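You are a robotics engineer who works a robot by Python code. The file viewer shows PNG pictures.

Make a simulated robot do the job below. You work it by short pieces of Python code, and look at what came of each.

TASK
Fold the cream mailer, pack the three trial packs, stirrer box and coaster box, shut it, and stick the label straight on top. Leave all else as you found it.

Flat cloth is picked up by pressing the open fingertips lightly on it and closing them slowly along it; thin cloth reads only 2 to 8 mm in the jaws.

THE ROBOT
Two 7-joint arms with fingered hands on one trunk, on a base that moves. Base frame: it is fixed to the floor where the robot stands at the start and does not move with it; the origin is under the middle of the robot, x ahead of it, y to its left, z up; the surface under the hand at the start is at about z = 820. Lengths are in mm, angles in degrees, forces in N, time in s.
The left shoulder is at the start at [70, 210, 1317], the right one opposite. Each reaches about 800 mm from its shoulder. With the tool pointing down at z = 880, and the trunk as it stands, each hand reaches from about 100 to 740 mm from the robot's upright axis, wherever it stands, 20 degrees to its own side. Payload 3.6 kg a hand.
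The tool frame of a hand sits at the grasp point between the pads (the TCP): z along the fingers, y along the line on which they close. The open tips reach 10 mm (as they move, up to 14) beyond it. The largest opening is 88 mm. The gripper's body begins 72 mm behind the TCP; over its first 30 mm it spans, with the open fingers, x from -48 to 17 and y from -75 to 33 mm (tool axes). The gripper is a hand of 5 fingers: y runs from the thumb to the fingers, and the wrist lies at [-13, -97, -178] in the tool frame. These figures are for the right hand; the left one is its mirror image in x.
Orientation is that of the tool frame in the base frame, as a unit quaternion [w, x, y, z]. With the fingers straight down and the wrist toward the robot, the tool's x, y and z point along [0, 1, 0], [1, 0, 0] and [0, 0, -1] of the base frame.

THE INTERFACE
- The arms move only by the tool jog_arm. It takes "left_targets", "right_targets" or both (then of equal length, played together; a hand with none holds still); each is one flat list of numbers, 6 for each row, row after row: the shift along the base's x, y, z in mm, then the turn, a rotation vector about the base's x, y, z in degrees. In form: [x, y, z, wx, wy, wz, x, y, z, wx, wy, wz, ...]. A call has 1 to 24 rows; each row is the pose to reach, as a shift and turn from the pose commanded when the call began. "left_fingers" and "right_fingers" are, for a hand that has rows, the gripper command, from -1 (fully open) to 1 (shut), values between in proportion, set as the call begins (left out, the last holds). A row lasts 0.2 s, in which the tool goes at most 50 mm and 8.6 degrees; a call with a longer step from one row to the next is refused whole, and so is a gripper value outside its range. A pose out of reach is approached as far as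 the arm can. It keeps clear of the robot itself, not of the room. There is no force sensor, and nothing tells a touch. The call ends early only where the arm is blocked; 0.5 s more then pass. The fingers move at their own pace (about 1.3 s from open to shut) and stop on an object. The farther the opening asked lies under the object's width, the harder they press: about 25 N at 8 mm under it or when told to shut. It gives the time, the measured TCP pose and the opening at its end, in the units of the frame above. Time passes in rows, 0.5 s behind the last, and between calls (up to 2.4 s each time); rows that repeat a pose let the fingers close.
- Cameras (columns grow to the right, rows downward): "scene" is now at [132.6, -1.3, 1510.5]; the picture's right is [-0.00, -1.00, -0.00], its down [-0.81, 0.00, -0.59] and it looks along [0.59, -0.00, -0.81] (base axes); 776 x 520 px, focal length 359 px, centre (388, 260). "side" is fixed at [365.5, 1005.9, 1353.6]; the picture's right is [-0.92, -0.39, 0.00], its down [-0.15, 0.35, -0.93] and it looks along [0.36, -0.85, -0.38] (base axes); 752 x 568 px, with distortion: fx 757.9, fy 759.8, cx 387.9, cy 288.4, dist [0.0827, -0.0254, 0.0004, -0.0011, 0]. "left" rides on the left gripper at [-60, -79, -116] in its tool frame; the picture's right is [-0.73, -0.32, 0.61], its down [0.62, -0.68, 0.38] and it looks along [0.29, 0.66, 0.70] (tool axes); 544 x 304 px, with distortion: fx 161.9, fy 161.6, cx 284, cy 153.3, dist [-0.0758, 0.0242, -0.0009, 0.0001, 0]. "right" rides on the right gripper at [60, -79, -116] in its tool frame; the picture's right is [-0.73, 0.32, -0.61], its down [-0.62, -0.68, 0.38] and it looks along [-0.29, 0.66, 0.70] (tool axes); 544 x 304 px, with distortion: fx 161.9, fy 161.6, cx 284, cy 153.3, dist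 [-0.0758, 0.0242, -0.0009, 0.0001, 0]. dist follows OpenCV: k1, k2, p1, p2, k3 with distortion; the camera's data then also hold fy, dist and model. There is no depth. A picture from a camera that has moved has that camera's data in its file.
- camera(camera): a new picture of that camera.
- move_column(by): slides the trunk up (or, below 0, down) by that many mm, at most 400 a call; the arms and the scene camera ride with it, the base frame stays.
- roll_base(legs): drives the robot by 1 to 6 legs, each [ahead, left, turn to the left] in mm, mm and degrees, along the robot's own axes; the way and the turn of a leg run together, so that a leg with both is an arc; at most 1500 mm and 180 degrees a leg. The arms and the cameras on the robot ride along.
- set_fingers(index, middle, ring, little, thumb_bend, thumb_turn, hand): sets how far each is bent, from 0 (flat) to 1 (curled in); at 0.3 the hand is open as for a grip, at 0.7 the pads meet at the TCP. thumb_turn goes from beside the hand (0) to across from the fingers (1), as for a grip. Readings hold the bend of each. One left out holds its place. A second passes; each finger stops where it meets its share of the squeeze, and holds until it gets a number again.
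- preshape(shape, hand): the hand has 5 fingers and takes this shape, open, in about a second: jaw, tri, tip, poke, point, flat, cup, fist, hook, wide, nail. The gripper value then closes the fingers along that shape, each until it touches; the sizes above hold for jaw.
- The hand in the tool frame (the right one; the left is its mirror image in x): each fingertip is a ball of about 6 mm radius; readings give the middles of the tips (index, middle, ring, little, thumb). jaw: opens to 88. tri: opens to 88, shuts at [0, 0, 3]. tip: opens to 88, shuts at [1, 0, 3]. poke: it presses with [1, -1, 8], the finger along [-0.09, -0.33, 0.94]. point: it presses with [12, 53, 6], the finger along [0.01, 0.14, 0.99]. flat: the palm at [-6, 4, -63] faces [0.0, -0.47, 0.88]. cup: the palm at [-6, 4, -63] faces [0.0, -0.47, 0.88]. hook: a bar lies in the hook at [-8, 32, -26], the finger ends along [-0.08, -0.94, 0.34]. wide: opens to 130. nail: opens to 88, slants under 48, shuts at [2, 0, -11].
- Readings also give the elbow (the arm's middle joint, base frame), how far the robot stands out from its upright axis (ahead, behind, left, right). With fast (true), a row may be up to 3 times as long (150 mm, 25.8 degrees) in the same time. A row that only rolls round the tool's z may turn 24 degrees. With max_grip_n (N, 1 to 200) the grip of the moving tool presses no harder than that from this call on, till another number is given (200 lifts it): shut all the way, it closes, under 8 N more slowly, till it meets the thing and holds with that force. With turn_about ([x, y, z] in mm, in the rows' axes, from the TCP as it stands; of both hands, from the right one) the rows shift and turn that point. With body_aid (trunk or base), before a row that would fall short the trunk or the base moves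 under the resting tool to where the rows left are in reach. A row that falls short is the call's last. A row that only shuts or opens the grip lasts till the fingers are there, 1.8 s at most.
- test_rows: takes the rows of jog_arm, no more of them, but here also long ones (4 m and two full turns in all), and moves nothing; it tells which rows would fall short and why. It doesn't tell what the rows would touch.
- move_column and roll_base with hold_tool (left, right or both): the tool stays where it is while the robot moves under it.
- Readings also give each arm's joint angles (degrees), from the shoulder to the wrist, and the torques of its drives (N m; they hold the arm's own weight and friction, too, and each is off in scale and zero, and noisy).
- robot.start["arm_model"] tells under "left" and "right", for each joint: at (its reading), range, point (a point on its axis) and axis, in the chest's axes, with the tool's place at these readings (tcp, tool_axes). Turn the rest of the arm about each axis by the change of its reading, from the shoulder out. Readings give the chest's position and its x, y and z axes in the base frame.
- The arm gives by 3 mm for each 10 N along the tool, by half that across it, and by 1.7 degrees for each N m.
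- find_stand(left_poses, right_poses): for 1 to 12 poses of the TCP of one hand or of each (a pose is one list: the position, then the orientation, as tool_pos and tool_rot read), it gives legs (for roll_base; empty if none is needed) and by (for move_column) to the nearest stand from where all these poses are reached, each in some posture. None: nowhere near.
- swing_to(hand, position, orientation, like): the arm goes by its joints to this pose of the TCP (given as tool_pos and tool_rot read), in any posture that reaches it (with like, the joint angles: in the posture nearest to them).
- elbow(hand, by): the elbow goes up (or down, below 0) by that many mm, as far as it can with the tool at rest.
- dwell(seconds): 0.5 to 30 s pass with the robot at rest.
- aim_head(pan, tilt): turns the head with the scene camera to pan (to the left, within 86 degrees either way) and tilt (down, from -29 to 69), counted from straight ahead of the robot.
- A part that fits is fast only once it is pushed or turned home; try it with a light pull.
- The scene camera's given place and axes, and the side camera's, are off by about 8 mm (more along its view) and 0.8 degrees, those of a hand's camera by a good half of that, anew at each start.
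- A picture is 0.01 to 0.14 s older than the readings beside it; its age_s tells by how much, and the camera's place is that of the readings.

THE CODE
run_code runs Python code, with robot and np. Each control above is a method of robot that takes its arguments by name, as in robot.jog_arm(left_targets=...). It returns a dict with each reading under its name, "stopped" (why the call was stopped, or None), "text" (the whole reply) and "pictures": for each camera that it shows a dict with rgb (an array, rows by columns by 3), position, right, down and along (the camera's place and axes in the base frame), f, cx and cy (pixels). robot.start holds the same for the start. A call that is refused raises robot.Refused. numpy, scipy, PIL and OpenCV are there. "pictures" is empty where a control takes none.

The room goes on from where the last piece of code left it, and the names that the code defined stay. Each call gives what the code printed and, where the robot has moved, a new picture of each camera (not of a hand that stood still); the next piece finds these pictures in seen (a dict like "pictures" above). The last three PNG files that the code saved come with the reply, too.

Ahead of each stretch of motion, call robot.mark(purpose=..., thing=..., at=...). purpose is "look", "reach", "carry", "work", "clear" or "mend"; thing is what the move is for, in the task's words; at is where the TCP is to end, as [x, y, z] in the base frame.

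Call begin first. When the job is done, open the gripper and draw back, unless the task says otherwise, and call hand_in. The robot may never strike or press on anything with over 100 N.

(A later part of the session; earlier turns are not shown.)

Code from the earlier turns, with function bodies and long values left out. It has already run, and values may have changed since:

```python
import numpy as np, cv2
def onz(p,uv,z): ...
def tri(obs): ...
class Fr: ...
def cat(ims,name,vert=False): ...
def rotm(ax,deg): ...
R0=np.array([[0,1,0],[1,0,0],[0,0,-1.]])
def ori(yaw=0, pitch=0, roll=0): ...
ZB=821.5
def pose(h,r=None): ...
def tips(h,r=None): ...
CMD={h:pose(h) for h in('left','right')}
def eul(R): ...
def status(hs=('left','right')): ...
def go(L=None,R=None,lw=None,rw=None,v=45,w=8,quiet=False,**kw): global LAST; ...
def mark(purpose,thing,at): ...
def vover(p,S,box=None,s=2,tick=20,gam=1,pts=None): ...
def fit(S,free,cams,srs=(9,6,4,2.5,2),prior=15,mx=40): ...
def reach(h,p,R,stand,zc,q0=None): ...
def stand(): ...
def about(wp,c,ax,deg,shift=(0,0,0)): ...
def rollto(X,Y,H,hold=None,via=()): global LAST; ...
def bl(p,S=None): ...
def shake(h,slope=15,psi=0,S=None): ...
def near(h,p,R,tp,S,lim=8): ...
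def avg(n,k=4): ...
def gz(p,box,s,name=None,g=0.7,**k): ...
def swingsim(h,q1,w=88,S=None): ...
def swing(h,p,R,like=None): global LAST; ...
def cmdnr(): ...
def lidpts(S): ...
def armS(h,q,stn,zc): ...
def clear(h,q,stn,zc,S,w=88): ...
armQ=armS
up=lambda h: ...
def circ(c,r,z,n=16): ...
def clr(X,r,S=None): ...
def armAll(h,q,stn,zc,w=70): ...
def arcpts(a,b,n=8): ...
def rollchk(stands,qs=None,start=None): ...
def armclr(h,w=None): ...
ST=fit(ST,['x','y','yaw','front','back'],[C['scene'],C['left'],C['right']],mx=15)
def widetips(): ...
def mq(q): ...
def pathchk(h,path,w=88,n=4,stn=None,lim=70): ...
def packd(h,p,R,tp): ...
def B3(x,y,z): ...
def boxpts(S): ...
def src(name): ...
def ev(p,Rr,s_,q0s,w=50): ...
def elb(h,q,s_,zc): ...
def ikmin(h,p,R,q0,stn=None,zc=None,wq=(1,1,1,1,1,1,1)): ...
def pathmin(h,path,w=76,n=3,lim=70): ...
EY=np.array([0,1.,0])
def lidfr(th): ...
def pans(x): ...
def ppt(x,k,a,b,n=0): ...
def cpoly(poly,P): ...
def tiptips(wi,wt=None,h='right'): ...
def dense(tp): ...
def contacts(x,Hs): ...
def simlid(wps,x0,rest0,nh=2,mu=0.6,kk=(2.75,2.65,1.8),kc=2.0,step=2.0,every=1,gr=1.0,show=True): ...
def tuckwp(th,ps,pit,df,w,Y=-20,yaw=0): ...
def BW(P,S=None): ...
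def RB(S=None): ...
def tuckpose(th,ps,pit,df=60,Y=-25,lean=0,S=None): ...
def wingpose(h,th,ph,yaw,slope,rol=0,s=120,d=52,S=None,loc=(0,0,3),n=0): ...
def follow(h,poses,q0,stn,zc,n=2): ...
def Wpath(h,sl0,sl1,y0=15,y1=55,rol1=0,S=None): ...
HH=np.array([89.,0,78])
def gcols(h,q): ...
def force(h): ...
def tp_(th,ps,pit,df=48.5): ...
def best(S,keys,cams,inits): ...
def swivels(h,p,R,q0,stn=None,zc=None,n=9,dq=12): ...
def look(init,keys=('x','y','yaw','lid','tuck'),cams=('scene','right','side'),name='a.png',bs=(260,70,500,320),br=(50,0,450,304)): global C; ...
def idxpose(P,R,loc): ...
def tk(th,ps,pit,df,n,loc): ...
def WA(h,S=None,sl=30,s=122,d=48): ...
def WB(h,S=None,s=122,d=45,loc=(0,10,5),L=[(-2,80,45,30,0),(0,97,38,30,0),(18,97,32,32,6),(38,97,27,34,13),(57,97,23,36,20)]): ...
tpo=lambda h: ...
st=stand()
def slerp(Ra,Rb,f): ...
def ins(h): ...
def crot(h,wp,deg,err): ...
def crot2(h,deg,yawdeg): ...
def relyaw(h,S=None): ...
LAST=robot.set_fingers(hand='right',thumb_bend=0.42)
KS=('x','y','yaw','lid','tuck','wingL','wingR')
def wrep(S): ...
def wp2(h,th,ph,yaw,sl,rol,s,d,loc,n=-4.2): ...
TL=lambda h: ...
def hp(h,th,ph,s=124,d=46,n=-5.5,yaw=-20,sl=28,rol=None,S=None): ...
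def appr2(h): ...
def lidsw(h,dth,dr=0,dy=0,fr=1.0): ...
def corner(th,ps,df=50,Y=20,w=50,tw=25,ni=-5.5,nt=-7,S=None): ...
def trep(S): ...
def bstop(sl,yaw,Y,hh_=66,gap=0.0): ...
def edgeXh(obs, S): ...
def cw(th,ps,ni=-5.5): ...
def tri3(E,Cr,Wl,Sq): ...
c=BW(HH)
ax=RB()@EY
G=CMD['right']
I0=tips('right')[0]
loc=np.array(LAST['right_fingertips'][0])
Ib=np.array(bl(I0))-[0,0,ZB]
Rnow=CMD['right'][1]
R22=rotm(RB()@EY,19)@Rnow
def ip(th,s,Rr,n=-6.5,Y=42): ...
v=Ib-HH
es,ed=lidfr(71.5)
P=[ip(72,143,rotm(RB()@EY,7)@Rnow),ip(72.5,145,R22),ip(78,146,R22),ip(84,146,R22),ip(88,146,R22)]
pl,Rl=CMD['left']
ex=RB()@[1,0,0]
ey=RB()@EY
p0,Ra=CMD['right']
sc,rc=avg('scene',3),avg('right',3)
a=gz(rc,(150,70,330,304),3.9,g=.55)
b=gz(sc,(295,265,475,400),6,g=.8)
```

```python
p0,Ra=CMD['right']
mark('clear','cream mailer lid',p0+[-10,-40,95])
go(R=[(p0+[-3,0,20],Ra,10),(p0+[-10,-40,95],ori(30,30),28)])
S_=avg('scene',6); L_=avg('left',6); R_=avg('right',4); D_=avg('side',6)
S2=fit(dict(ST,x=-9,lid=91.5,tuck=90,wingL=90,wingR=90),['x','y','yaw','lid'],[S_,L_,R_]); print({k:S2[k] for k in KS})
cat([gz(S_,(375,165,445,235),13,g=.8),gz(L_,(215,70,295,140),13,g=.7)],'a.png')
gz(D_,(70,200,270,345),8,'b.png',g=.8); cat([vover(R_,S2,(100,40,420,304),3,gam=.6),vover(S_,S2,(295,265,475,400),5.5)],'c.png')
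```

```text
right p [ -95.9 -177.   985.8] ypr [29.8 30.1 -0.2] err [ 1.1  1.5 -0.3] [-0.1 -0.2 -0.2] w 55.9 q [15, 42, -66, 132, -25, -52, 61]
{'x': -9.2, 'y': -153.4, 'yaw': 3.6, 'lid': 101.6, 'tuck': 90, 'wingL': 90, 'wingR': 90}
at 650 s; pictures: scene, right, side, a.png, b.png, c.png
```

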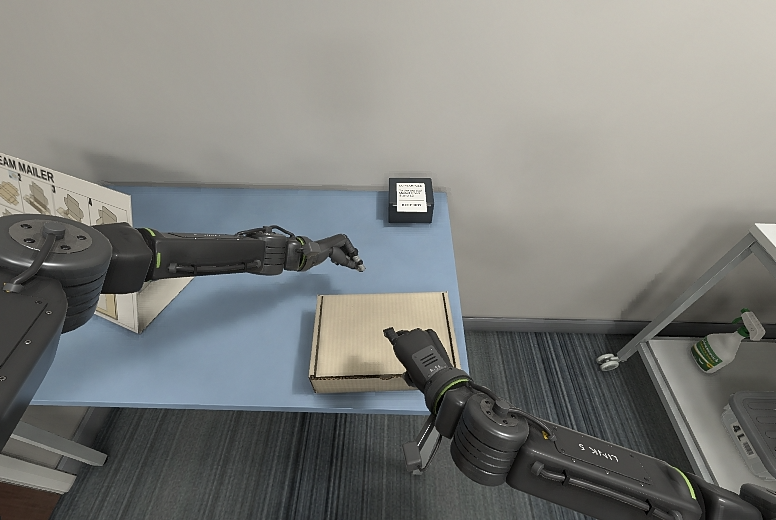

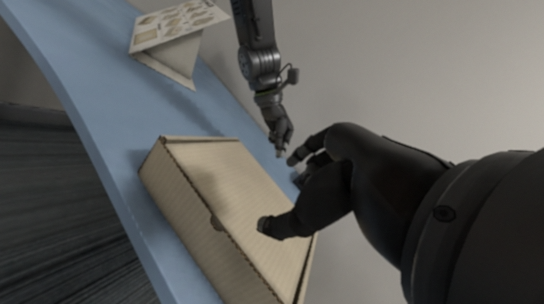

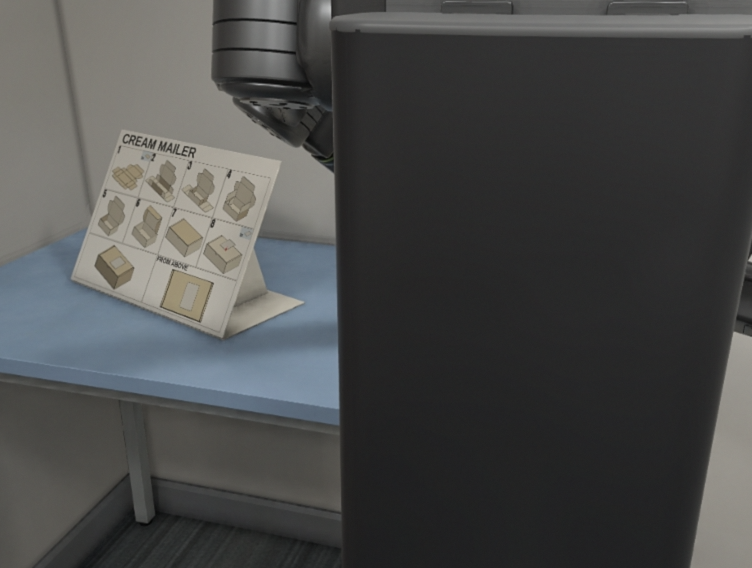

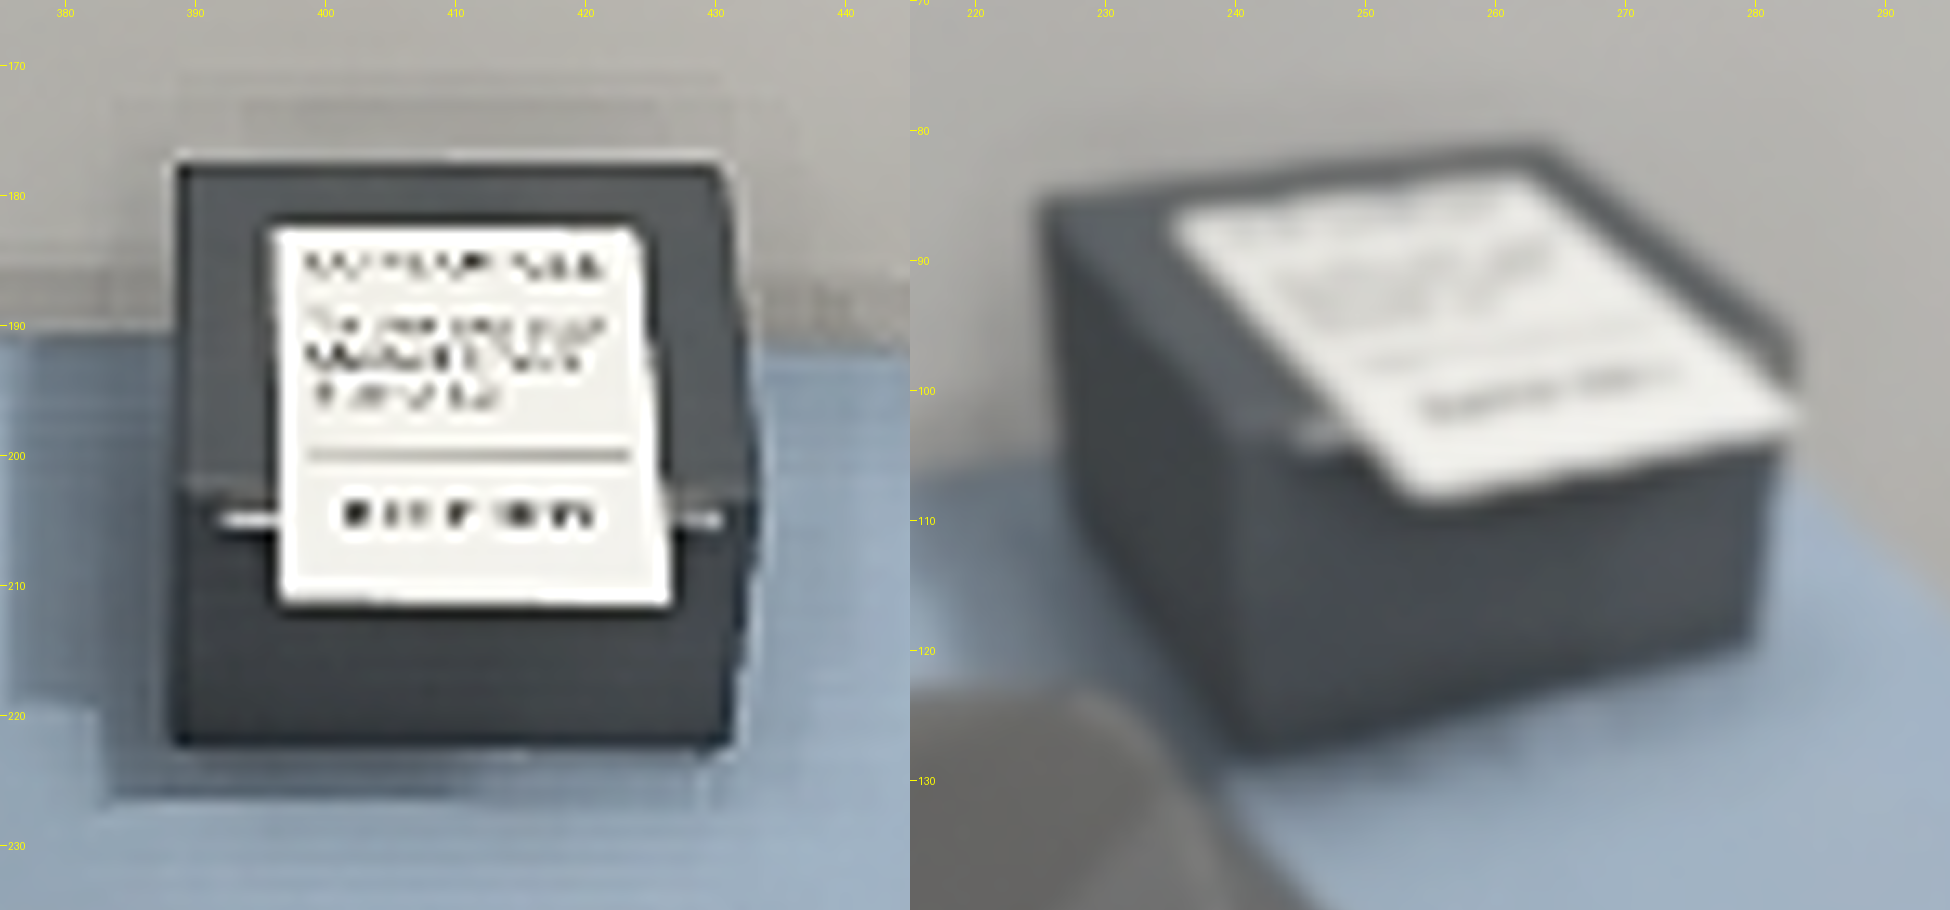

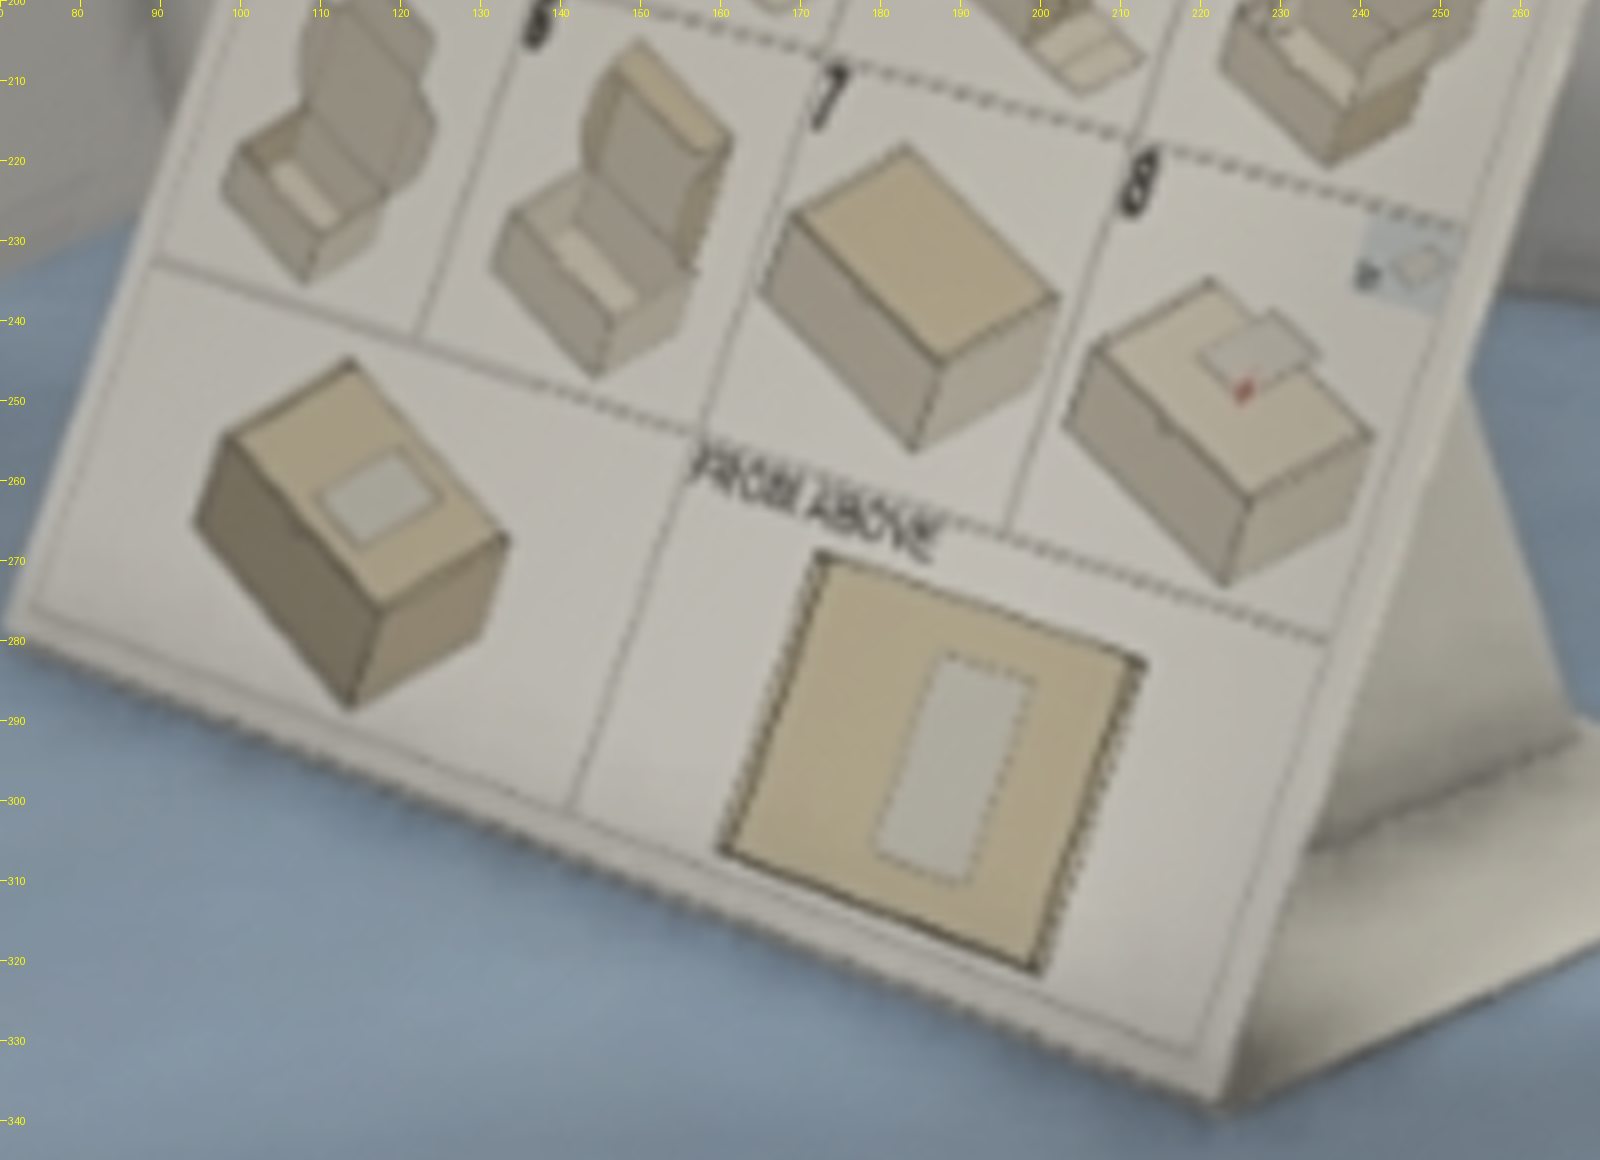

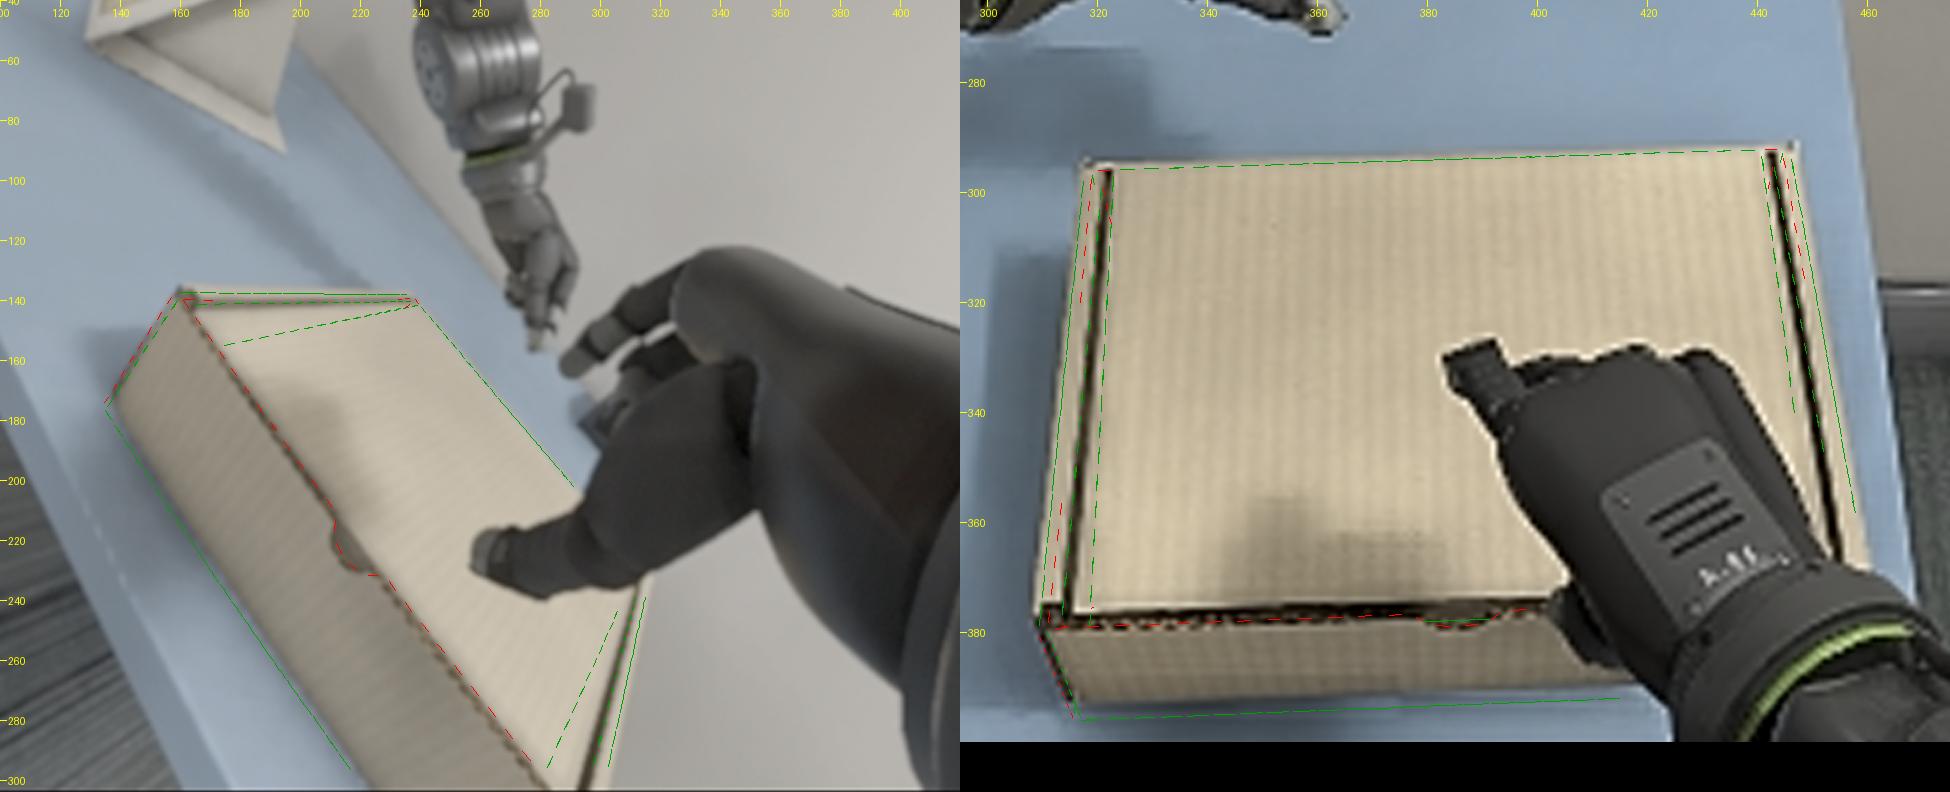

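```python
ST.update(x=-9.2,y=-153.8,yaw=3.4,lid=92.5,tuck=88,wingL=90,wingR=90)
srcp=np.float32([(172.5,268.6),(213.6,282.8),(199.9,322.1),(159.75,306.4)]); dst=np.float32([(88,135),(88,-135),(-88,-135),(-88,135)])
Hm=cv2.getPerspectiveTransform(srcp,dst); lc=cv2.perspectiveTransform(np.float32([[(187.75,281.5),(199.5,285.3),(191,310.75),(179.25,306.4)]]),Hm)[0]; print(lc.round(1),lc.mean(0))
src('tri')
Ls=[(395.8,182.4),(424,182.6),(426.6,211.6),(396.5,211.2)]; Ll=[(234.5,86.6),(262.2,83),(284,102.6),(254,109)]
for a,b in zip(Ls,Ll):
    try: print(tri([(S_,a),(L_,np.array(b)+[-1.5,2.5]*np.array(0))]))
    except Exception as e: print(e); break
for z in(890,895,900): print(z,np.round([np.ravel(onz(S_,np.array([a]),z))[:2] for a in Ls],1).tolist())
print([np.ravel(onz(S_,np.array([a]),820)).round(1) for a in[(388.2,222.6),(431.3,223)]])
```

```text
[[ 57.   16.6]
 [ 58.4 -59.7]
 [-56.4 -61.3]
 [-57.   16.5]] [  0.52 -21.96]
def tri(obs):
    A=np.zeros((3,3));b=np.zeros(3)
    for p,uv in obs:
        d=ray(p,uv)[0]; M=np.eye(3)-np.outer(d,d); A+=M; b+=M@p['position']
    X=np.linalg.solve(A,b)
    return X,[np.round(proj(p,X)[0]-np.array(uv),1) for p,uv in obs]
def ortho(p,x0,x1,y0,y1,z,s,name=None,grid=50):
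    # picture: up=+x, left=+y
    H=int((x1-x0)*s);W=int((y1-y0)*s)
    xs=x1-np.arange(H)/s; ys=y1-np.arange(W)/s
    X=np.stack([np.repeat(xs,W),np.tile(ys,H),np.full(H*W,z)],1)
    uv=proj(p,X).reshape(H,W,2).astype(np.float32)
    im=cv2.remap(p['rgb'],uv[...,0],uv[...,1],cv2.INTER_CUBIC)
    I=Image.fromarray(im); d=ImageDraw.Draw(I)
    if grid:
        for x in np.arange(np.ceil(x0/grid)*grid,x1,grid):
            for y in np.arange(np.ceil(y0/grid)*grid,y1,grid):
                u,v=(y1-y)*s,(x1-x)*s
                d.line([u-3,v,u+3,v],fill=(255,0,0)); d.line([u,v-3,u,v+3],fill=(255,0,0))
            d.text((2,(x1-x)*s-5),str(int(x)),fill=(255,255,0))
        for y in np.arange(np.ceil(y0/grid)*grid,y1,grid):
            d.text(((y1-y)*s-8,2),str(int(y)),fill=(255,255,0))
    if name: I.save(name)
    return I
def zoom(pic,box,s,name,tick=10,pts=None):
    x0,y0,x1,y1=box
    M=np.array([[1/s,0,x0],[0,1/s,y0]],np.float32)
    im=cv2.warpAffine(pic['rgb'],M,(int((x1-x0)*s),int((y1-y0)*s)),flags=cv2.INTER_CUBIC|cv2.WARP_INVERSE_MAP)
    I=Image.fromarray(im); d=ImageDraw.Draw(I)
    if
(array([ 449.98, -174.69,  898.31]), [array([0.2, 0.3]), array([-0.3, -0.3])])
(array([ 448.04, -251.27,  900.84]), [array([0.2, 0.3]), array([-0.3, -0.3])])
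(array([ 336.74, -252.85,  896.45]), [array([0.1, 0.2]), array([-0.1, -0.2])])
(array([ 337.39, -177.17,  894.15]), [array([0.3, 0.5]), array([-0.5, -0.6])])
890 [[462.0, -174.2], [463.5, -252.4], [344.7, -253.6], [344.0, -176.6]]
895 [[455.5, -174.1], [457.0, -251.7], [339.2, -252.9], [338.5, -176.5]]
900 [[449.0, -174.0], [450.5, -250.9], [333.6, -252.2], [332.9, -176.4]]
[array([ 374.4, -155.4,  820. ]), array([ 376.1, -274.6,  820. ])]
at 650 s; pictures: none, as the robot has not moved
```

```python
def labR(pit,lean,yaw=1.0): return rotm([0,0,1],yaw)@rotm([0,1,0],-pit)@rotm([1,0,0],lean)@R0
RL=labR(65,22); print(eul(RL),RL.round(2))
pL=np.array([352,-232,896.])-RL@[0,0,3]
def boxclr(h,q,stn,zc,S=None):
    A,J,p,Rr=armQ(h,q,stn,zc); A=A.copy(); S=S or ST
    P=(A[:,:3]-[S['x'],S['y'],ZB])@RB(S); d=np.linalg.norm(np.maximum(np.abs(P-[0,0,39])-[89,135,40],0),axis=1)-A[:,3]
    t=np.hypot(np.hypot(np.maximum(-125-A[:,0],0),np.maximum(-322.5-A[:,1],0)),np.maximum(A[:,2]-820,0))-A[:,3]
    return int(d.min()),int(t.min()),J[3].round(),J[5].round()
for stn,zc in[((-350,-154,0),1190),((-350,-200,0),1190),((-350,-250,5),1190),((-350,-200,0),1150)]:
    for q0_ in([20,40,-60,70,-60,-40,100],[20,20,0,70,0,40,0]):
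        m,q=reach('right',pL,RL,stn,zc,q0=q0_); print(stn,zc,round(m),q,boxclr('right',q,stn,zc))
print(near('right',pL,RL,tiptips(24),ST,40))
```

```text
[21.11 66.62  9.11] [[-0.36  0.42  0.83]
 [ 0.92  0.01  0.39]
 [ 0.16  0.91 -0.39]]
(-350, -154, 0) 1190 12 [48, 23, -76, 60, -92, -40, 160] (23, 13, array([ -57., -460., 1000.]), array([ 165., -315.,  877.]))
(-350, -154, 0) 1190 36 [32, 13, -37, 60, 41, 22, -4] (15, 14, array([-100., -418.,  946.]), array([ 166., -318.,  879.]))
(-350, -200, 0) 1190 16 [47, 17, -74, 57, -91, -40, 156] (27, 10, array([ -54., -475.,  991.]), array([ 164., -319.,  874.]))
(-350, -200, 0) 1190 30 [33, 7, -39, 57, 46, 23, -12] (13, 11, array([ -94., -432.,  946.]), array([ 163., -311.,  876.]))
(-350, -250, 5) 1190 25 [43, 16, -67, 60, -89, -40, 147] (26, 12, array([ -43., -496.,  978.]), array([ 163., -314.,  877.]))
(-350, -250, 5) 1190 29 [31, 6, -36, 60, 55, 24, -24] (18, 17, array([ -83., -455.,  940.]), array([ 165., -312.,  881.]))
(-350, -200, 0) 1150 28 [45, 19, -64, 67, -87, -33, 144] (27, 17, array([ -60., -488.,  949.]), array([ 167., -315.,  882.]))
(-350, -200, 0) 1150 32 [33, 9, -38, 67, 62, 17, -27] (13, 16, array([ -94., -443.,  907.]), array([ 165., -309.,  880.]))
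['table:wrist 17']
at 650 s; pictures: none, as the robot has not moved
```

```python
RL=labR(64,28); pL=np.array([352,-233,896.])-RL@[0,0,3]
Ls_=(-362,-235,3); zc2=1170
def pth2(h,P,q,stn,zc,n=3,w=24):
    p0,R0_=P[0][:2]; q,e=ikmin(h,p0,R0_,q,stn,zc)
    for p1,R1,*_ in P[1:]:
        for f in np.linspace(0,1,n+1)[1:]:
            p=p0+(p1-p0)*f; Rr=slerp(R0_,R1,f); q,e=ikmin(h,p,Rr,q,stn,zc)
            print(p.round(),round(e),q.round().astype(int).tolist(),boxclr(h,q,stn,zc)[:3],near(h,p,Rr,tiptips(w,h=h),ST,20),clr(*armAll(h,q,stn,zc,w))['card'])
        p0,R0_=p1,R1
    return q
F0=Fr(*st); F1=Fr(*Ls_); mv=lambda wp:(F1.w(F0.l(wp[0])),F1.R@F0.R.T@wp[1])
PR=[mv(CMD['right']),(np.array([215,-262,965.]),labR(52,28)),(pL+[-55,-6,14],RL),(pL,RL)]
pth2('right',PR,LAST['right_joint angles'],Ls_,zc2)
LP_=(np.array([-20,110,975.]),shake('left',55,-15,S={'yaw':0}))
print('left'); q=pth2('left',[CMD['left'],LP_],LAST['left_joint angles'],st,zc2); print(mv(LP_)[0],clr(*armAll('left',q,Ls_,zc2,20)),boxclr('left',q,Ls_,zc2))
```

```text
[  89. -248.  979.] 0 [30, 42, -56, 140, -6, -60, 60] (123, 188, array([-137., -625.,  968.])) [] 552
[ 152. -255.  972.] 0 [25, 39, -50, 127, -16, -45, 69] (93, 157, array([-147., -612.,  950.])) [] 562
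[ 215. -262.  965.] 0 [21, 30, -41, 113, -28, -31, 78] (65, 121, array([-154., -572.,  921.])) [] 577
[ 242. -255.  947.] 0 [19, 22, -36, 103, -39, -21, 80] (40, 90, array([-158., -537.,  904.])) [] 576
[ 268. -248.  929.] 0 [16, 10, -25, 92, -49, -6, 78] (21, 58, array([-168., -479.,  886.])) ['back:cam-19', 'lid:cam-19'] 572
[ 295. -240.  911.] 0 [17, -3, -12, 79, -50, 11, 64] (18, 28, array([-165., -414.,  887.])) [] 570
[ 313. -238.  906.] 0 [21, -6, -9, 72, -49, 14, 61] (16, 23, array([-148., -402.,  895.])) [] 570
[ 331. -236.  902.] 0 [25, -8, -5, 65, -49, 18, 58] (18, 18, array([-131., -392.,  906.])) [] 570
[ 350. -234.  897.] 0 [29, -9, -2, 57, -48, 22, 54] (15, 13, array([-112., -384.,  920.])) ['table:wrist 17'] 571
left
[ 72. -33. 951.] 0 [113, 45, -141, 104, 25, -2, 133] (167, 209, array([-197.,  261., 1240.])) [] 225
[ 26.  38. 963.] 0 [124, 62, -147, 119, 44, -15, 110] (215, 230, array([-272.,  319., 1238.])) [] 219
[-20. 110. 975.] 0 [132, 87, -146, 129, 57, -34, 85] (262, 249, array([-375.,  360., 1175.])) [] 185
[ 88.2   50.96 975.  ] {'card': 195, 'box': 88, 'wall': 392, 'lwall': 597} (215, 249, array([-278.,  284., 1175.]), array([ -38.,  128., 1113.]))
at 650 s; pictures: none, as the robot has not moved
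```

```python
LPk=(np.array([-40,90,1090.]),ori(-40,10)); m,ql=reach('left',*LPk,st,1319,q0=[30,50,-50,110,30,-50,50]); print(m,ql)
swingsim('left',ql,10)
print(clr(*armAll('left',ql,(-358,-225,2),1200,20)),boxclr('left',ql,(-358,-225,2),1200),armQ('left',ql,(-358,-225,2),1200)[2])
m,q=reach('left',BW([40,-22,86]),ori(-60,12),(-480,-180,2),1200,q0=ql); print(m,q)
```

```text
17.323140542867236 [40, 82, -52, 127, 75, -38, 4]
   [ 116. -108.  943.] [-13.   0. -47.] [] cam/index 151
   [108. -93. 946.] [-14.   6. -47.] [] cam/index 147
   [100. -70. 955.] [-14.  10. -45.] [] cam/index 152
   [ 90. -42. 970.] [-14.  12. -40.] [] cam/index 163
   [ 75. -11. 989.] [-16.  14. -35.] [] cam/index 180
   [  55.   20. 1011.] [-19.  15. -28.] [] thumb/index 201
   [  29.   47. 1037.] [-24.  15. -19.] [] index/index 216
   [  -4.   71. 1064.] [-31.  13. -10.] [] index/index 225
   [ -43.   88. 1089.] [-41.  10.   0.] [] index/index 231
{'card': 221, 'box': 71, 'wall': 394, 'lwall': 593} (221, 263, array([-250.,  288., 1161.]), array([ -15.,  118., 1128.])) [ 75.26  29.92 968.51]
39.61895041666691 [60, 35, -76, 101, 64, -41, 2]
at 650 s; pictures: none, as the robot has not moved
```

```python
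status()
print(LPk,ql,pL,np.round(RL,2))
```

```text
left p [ 118.1 -106.2  939.8] ypr [-12.5  -0.2 -47. ] err [ 0.3 -1.1  0.3] [0.1 0.2 0.1] w 0.2 q [76, 26, -122, 64, 23, 16, 122]
right p [ -95.9 -177.   985.8] ypr [29.8 30.1 -0.2] err [ 1.1  1.5 -0.3] [-0.1 -0.2 -0.2] w 55.9 q [15, 42, -66, 132, -25, -52, 61]
(array([ -40.,   90., 1090.]), array([[ 0.64,  0.75,  0.13],
       [ 0.77, -0.63, -0.11],
       [ 0.  ,  0.17, -0.98]])) [40, 82, -52, 127, 75, -38, 4] [ 349.64 -234.45  897.16] [[-0.44  0.44  0.79]
 [ 0.88  0.01  0.48]
 [ 0.21  0.9  -0.39]]
at 650 s; pictures: none, as the robot has not moved
```

```python
import io,contextlib
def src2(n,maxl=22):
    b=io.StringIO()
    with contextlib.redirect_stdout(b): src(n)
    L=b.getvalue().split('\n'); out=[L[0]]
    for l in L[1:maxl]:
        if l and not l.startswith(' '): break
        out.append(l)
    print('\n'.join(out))
for n in ['go','swing','rollto','labR','ori','tiptips','pth2','boxclr','swingsim']:
    src2(n)
```

```text
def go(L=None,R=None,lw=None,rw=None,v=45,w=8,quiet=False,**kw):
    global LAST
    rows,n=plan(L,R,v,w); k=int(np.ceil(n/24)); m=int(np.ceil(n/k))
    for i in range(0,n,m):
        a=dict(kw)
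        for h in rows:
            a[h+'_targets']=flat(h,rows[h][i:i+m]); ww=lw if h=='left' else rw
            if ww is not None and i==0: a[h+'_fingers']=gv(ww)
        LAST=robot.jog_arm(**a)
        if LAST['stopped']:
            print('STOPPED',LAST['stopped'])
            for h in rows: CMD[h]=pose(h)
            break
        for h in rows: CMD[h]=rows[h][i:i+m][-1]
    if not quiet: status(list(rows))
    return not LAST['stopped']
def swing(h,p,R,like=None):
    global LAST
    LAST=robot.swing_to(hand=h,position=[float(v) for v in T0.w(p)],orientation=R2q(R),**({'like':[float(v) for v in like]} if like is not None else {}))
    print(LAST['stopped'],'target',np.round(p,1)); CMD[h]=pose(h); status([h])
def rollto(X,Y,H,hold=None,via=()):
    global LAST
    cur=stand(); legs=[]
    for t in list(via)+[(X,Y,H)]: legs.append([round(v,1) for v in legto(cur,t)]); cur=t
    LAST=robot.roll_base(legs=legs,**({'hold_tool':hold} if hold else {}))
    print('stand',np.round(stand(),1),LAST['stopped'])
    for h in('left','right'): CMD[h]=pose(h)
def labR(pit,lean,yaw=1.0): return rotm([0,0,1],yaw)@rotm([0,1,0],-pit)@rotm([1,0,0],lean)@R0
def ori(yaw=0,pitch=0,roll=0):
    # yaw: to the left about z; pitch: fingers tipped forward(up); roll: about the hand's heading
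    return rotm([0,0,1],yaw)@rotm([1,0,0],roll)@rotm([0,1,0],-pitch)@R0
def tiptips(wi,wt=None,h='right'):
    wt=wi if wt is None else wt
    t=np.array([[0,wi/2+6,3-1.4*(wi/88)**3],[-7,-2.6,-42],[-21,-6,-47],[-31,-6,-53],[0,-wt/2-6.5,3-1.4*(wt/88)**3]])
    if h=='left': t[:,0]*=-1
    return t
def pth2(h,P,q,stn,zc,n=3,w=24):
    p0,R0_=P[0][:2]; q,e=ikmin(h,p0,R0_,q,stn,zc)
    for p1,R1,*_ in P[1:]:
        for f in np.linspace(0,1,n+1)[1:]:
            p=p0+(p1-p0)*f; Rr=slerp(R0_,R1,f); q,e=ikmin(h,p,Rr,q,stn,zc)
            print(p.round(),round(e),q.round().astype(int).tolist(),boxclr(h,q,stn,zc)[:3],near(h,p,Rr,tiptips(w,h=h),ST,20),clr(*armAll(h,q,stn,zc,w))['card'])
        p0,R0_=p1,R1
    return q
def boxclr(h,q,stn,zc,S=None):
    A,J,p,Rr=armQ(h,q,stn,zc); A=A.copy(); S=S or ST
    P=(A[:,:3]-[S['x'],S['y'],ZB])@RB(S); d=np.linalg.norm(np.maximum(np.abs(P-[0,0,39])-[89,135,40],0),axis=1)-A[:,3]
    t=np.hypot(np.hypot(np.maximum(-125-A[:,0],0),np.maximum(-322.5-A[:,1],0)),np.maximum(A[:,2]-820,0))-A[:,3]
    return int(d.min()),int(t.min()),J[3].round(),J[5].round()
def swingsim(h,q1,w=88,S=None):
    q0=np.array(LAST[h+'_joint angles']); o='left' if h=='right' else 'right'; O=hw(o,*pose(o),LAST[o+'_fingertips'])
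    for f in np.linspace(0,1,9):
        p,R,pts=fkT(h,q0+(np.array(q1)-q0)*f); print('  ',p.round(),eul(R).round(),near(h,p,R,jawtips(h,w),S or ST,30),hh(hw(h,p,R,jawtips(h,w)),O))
at 650 s; pictures: none, as the robot has not moved
```

```python
C={n:avg(n) for n in('scene','side','left','right')}
gz(C['scene'],(200,40,620,420),3,'a.png',tick=20)
gz(C['side'],(0,0,752,568),1.6,'b.png',tick=50)
cat([gz(C['left'],(0,0,544,304),1.8,tick=50),gz(C['right'],(0,0,544,304),1.8,tick=50)],'c.png',True)
print(ST)
```

```text
{'x': -9.2, 'y': -153.8, 'yaw': 3.4, 'front': 90.9, 'feL': 90, 'feR': 90, 'back': 88.5, 'lid': 92.5, 'beR': 90, 'sideR': 90, 'stripR': 90, 'innR': 90, 'beL': 90, 'tilt': 0, 'z': 0, 'roll': 0, 'sideL': 90, 'innL': 90, 'stripL': 90, 'tuck': 88, 'wingL': 90, 'wingR': 90}
at 653 s; pictures: a.png, b.png, c.png
```

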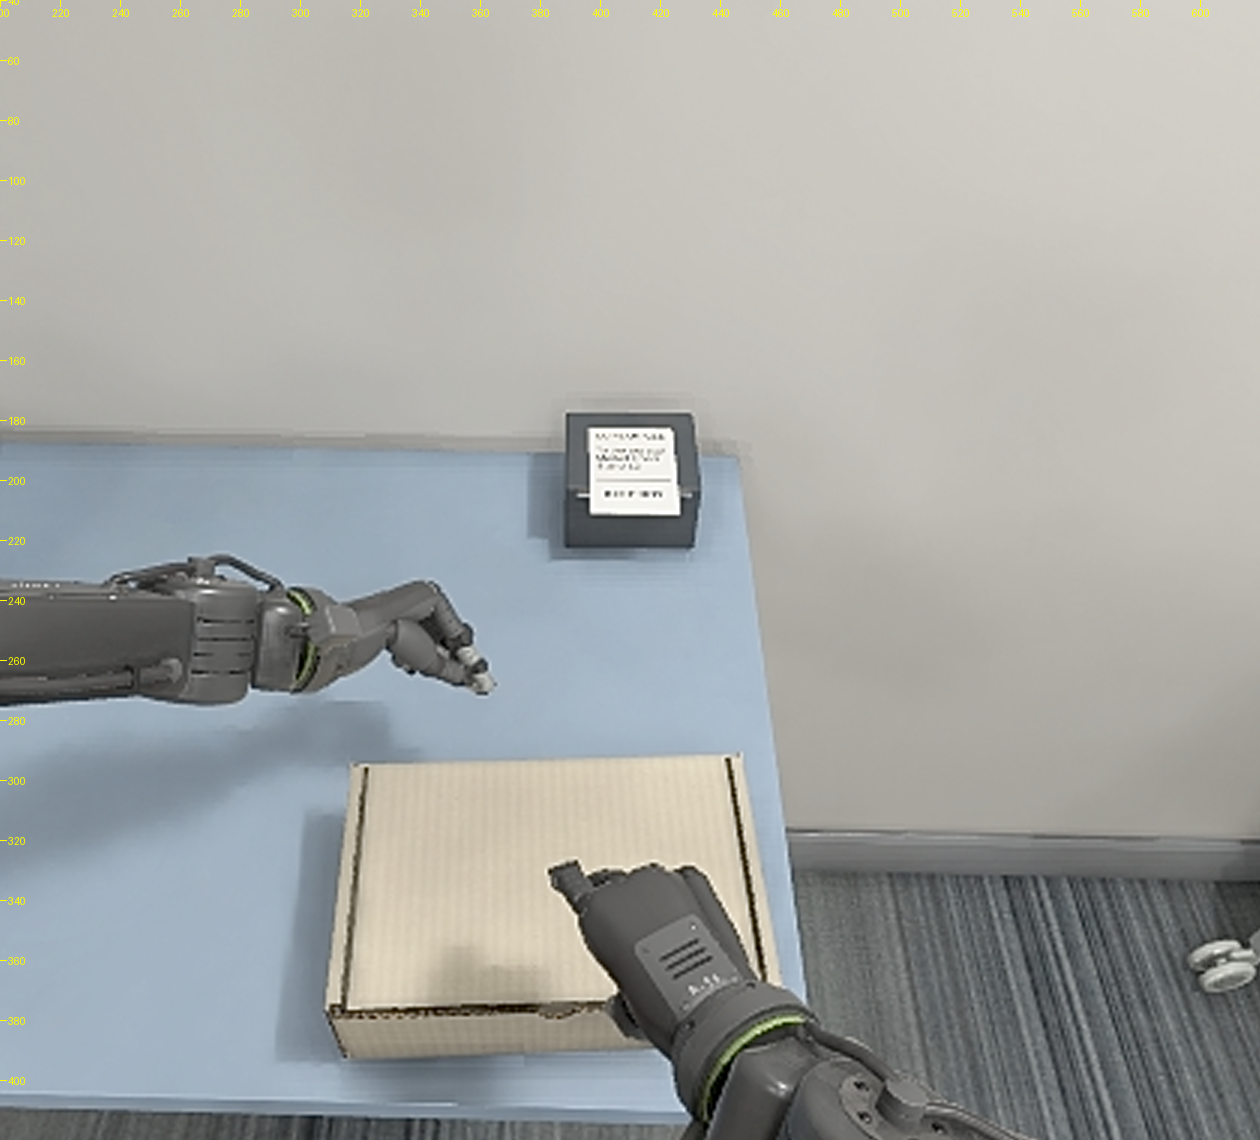

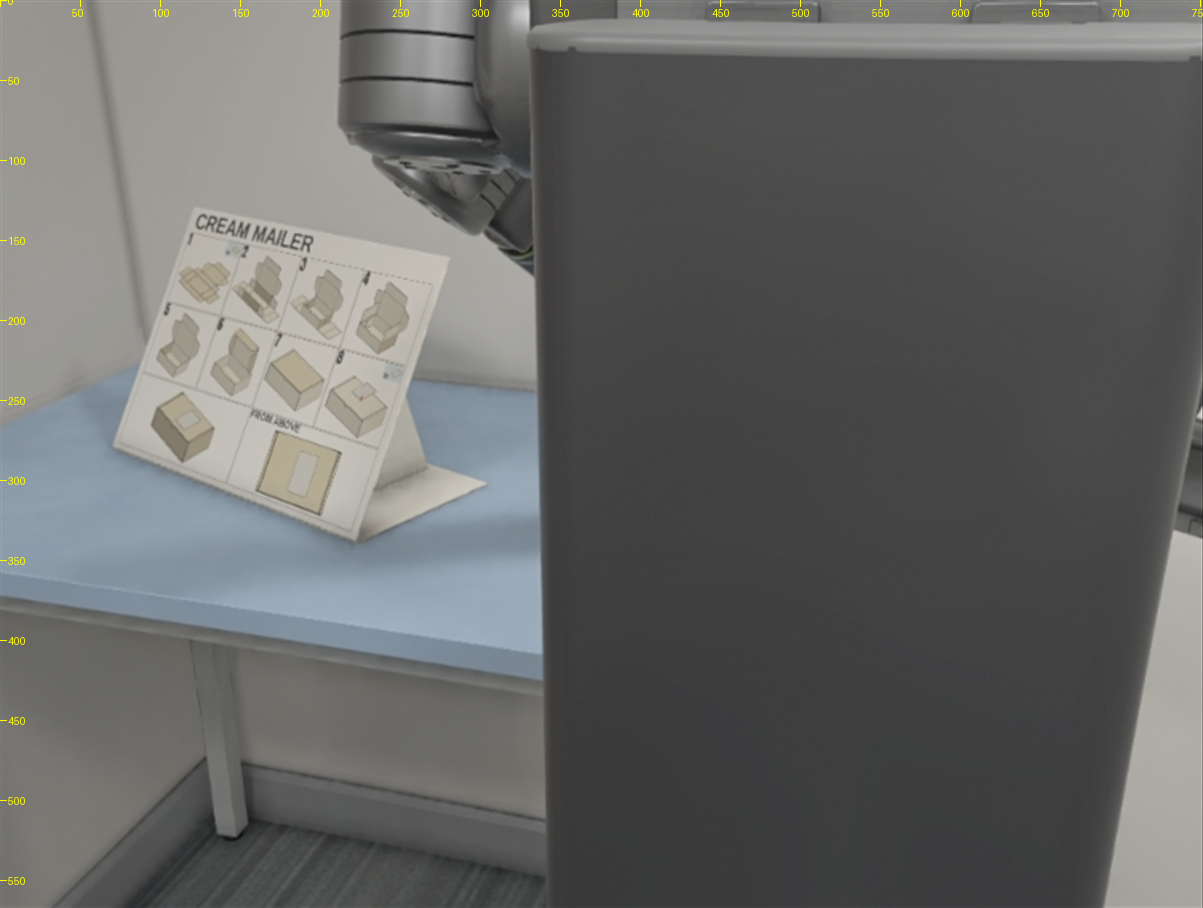

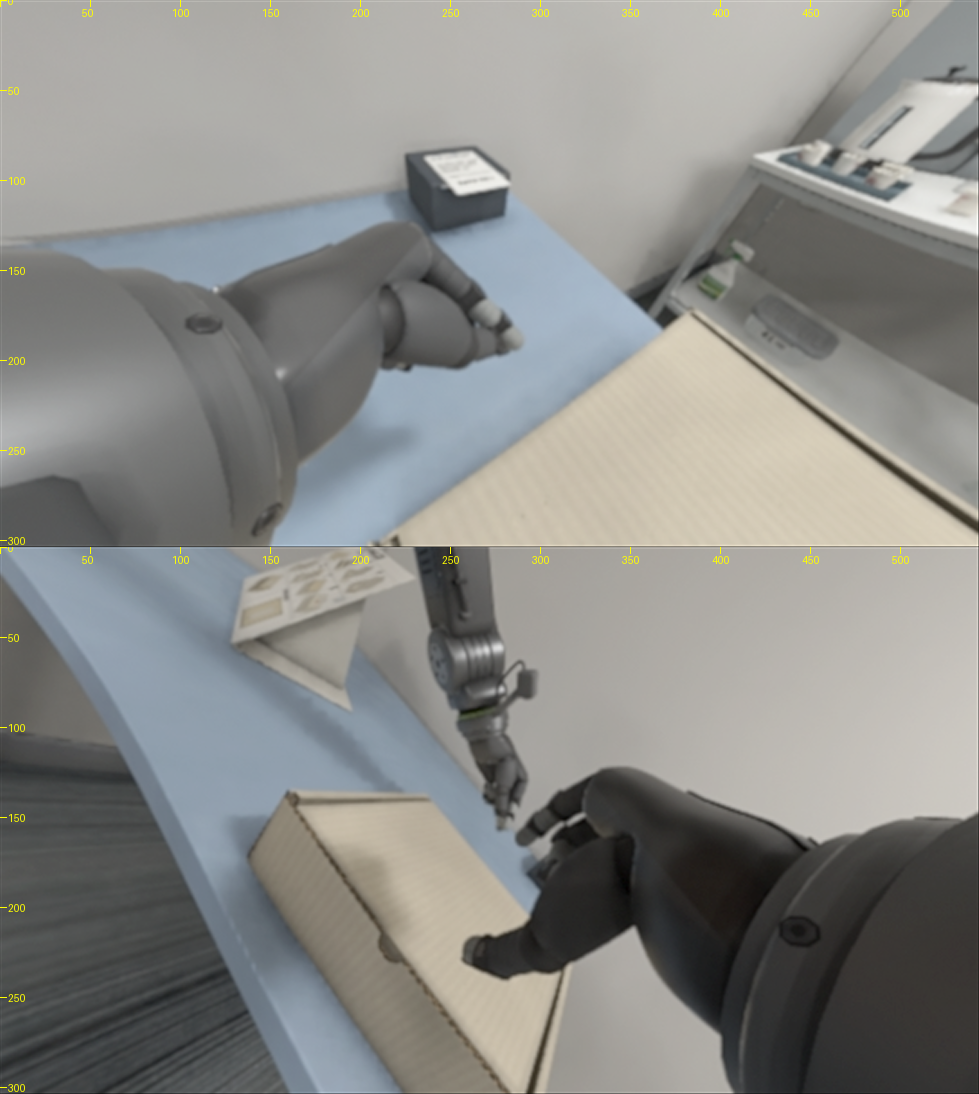

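```python
st=stand(); print(st,LAST['chest position'])
S1=(-358,-225,2)
pr,Rr=pose('right'); q0=np.array(LAST['right_joint angles'])
qa,e=ikmin('right',pr,Rr,q0,st,1200); print(qa.round(),e,boxclr('right',qa,st,1200))
F0=Fr(*st);F1=Fr(*S1)
p1=F1.w(F0.l(pr)); R1=F1.R@F0.R.T@Rr; print(p1)
P=[(p1,R1),(np.array([215,-262,965.]),labR(52,28)),(pL+[-55,-6,14],RL),(pL,RL)]
qe=pth2('right',P,qa,S1,1200)
for zc in(1200,1240,1280):
    print(zc,reach('right',pL,RL,S1,zc),reach('right',pL,RL,S1,zc,q0=qe))
```

```text
(np.float64(-483.5375638048576), np.float64(-153.79032606007215), 0.21999999999999886) [452.6, 531.7, 1320.7]
[ 31.  40. -63. 144.  -3. -70.  53.] 15.711932884598783 (175, 212, array([-273., -542.,  991.]), array([-226., -269., 1084.]))
[  30.2  -236.18  985.8 ]
[  92. -245.  979.] 0 [26, 43, -58, 137, -12, -55, 63] (121, 189, array([-153., -621.,  991.])) [] 549
[ 153. -253.  972.] 0 [22, 39, -51, 124, -22, -41, 73] (92, 157, array([-162., -606.,  973.])) [] 561
[ 215. -262.  965.] 0 [18, 28, -40, 109, -35, -26, 82] (65, 121, array([-171., -561.,  942.])) [] 577
[ 242. -255.  947.] 0 [15, 19, -33, 99, -46, -14, 83] (40, 90, array([-177., -515.,  922.])) [] 576
[ 268. -248.  929.] 0 [13, 4, -19, 87, -51, 3, 74] (21, 59, array([-184., -445.,  908.])) ['back:cam-19', 'lid:cam-19'] 572
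[ 295. -240.  911.] 0 [16, -6, -7, 73, -49, 18, 59] (15, 28, array([-168., -393.,  917.])) [] 570
[ 313. -238.  906.] 0 [20, -8, -4, 67, -49, 21, 56] (14, 23, array([-149., -385.,  926.])) [] 570
[ 331. -236.  902.] 0 [25, -10, -1, 59, -47, 25, 53] (14, 18, array([-129., -378.,  939.])) [] 570
[ 350. -234.  897.] 0 [30, -11, 2, 50, -46, 28, 48] (12, 13, array([-106., -373.,  955.])) ['table:wrist 17'] 571
1200 (np.float64(34.94546274634741), [42, 12, -59, 50, 62, 33, -6]) (np.float64(26.71971249910239), [34, 4, -31, 50, 19, 25, 13])
1240 (np.float64(28.168500998952315), [44, 5, -61, 32, 52, 41, 7]) (np.float64(24.483167268337585), [39, 1, -40, 32, 26, 37, 14])
1280 (np.float64(-11.847460199942722), [48, -3, -76, 12, 61, 49, 15]) (np.float64(-11.840599925164812), [43, -9, 6, 12, -29, 47, 25])
at 653 s; pictures: none, as the robot has not moved
```

```python
mark('clear','cream mailer',LPk[0])
swing('left',*LPk,like=ql)
print(rollchk([S1]))
```

```text
None target [ -40.   90. 1090.]
left p [ -39.9   91.2 1090.3] ypr [-40.2  10.   -0.1] err [0. 0. 0.] [0. 0. 0.] w 0.2 q [39, 82, -51, 127, 75, -38, 4]
{('right', 'box'): (58, [-452, -172, 1]), 'leg': (17, [-358, -225, 2])}
None
at 656 s; pictures: scene, left, side
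```

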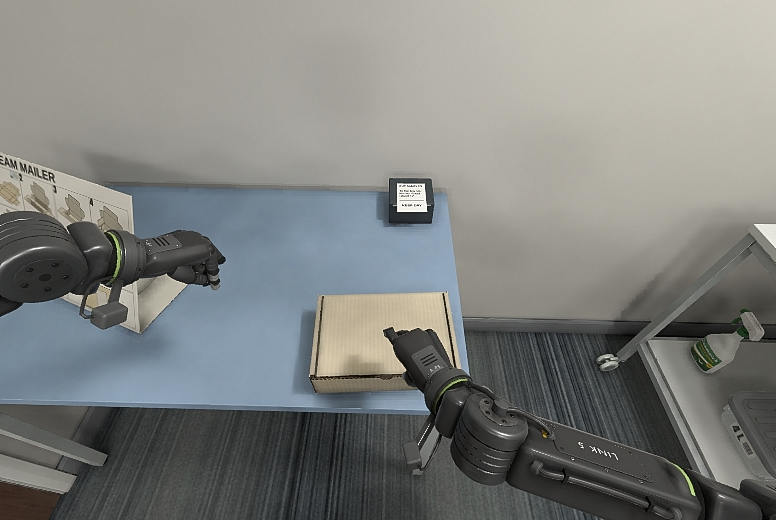

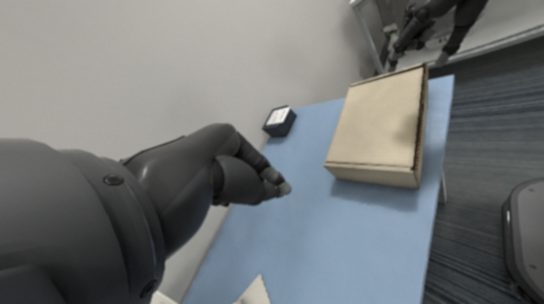

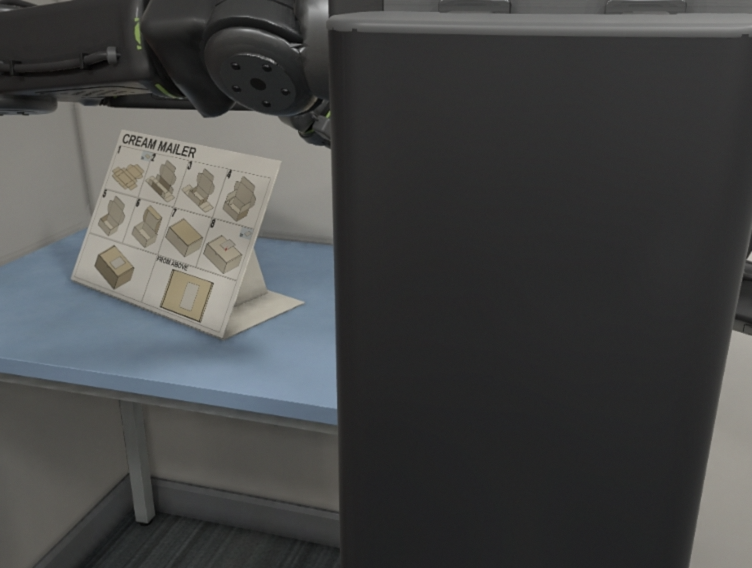

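```python
mark('reach','label',[215,-262,985])
rollto(-360,-225,2); st=stand()
status()
P=[pose('right'),(np.array([215,-262,985.]),labR(52,28))]
qe=pth2('right',P,np.array(LAST['right_joint angles']),st,LAST['chest position'][2])
```

```text
stand [-373.5 -216.6    2.2] stopped in leg 1: the robot was blocked; the commanded pose is now the measured one
left p [  63.2   39.2 1089.1] ypr [-38.5  10.1  -0.1] err [0. 0. 0.] [0. 0. 0.] w 0.2 q [39, 82, -51, 127, 75, -38, 5]
right p [  14.8 -229.3  986.3] ypr [31.5 30.  -0.2] err [0. 0. 0.] [0. 0. 0.] w 55.9 q [16, 43, -68, 132, -25, -52, 62]
[  82. -240.  986.] 0 [15, 40, -59, 120, -33, -39, 75] (126, 199, array([-211., -603., 1083.])) [] 545
[ 148. -251.  985.] 0 [11, 32, -47, 106, -46, -24, 88] (103, 171, array([-218., -569., 1059.])) [] 557
[ 215. -262.  985.] 0 [18, 27, -47, 89, -81, -22, 130] (81, 141, array([-183., -543., 1059.])) [] 574
at 660 s; pictures: scene, right, left, side
```

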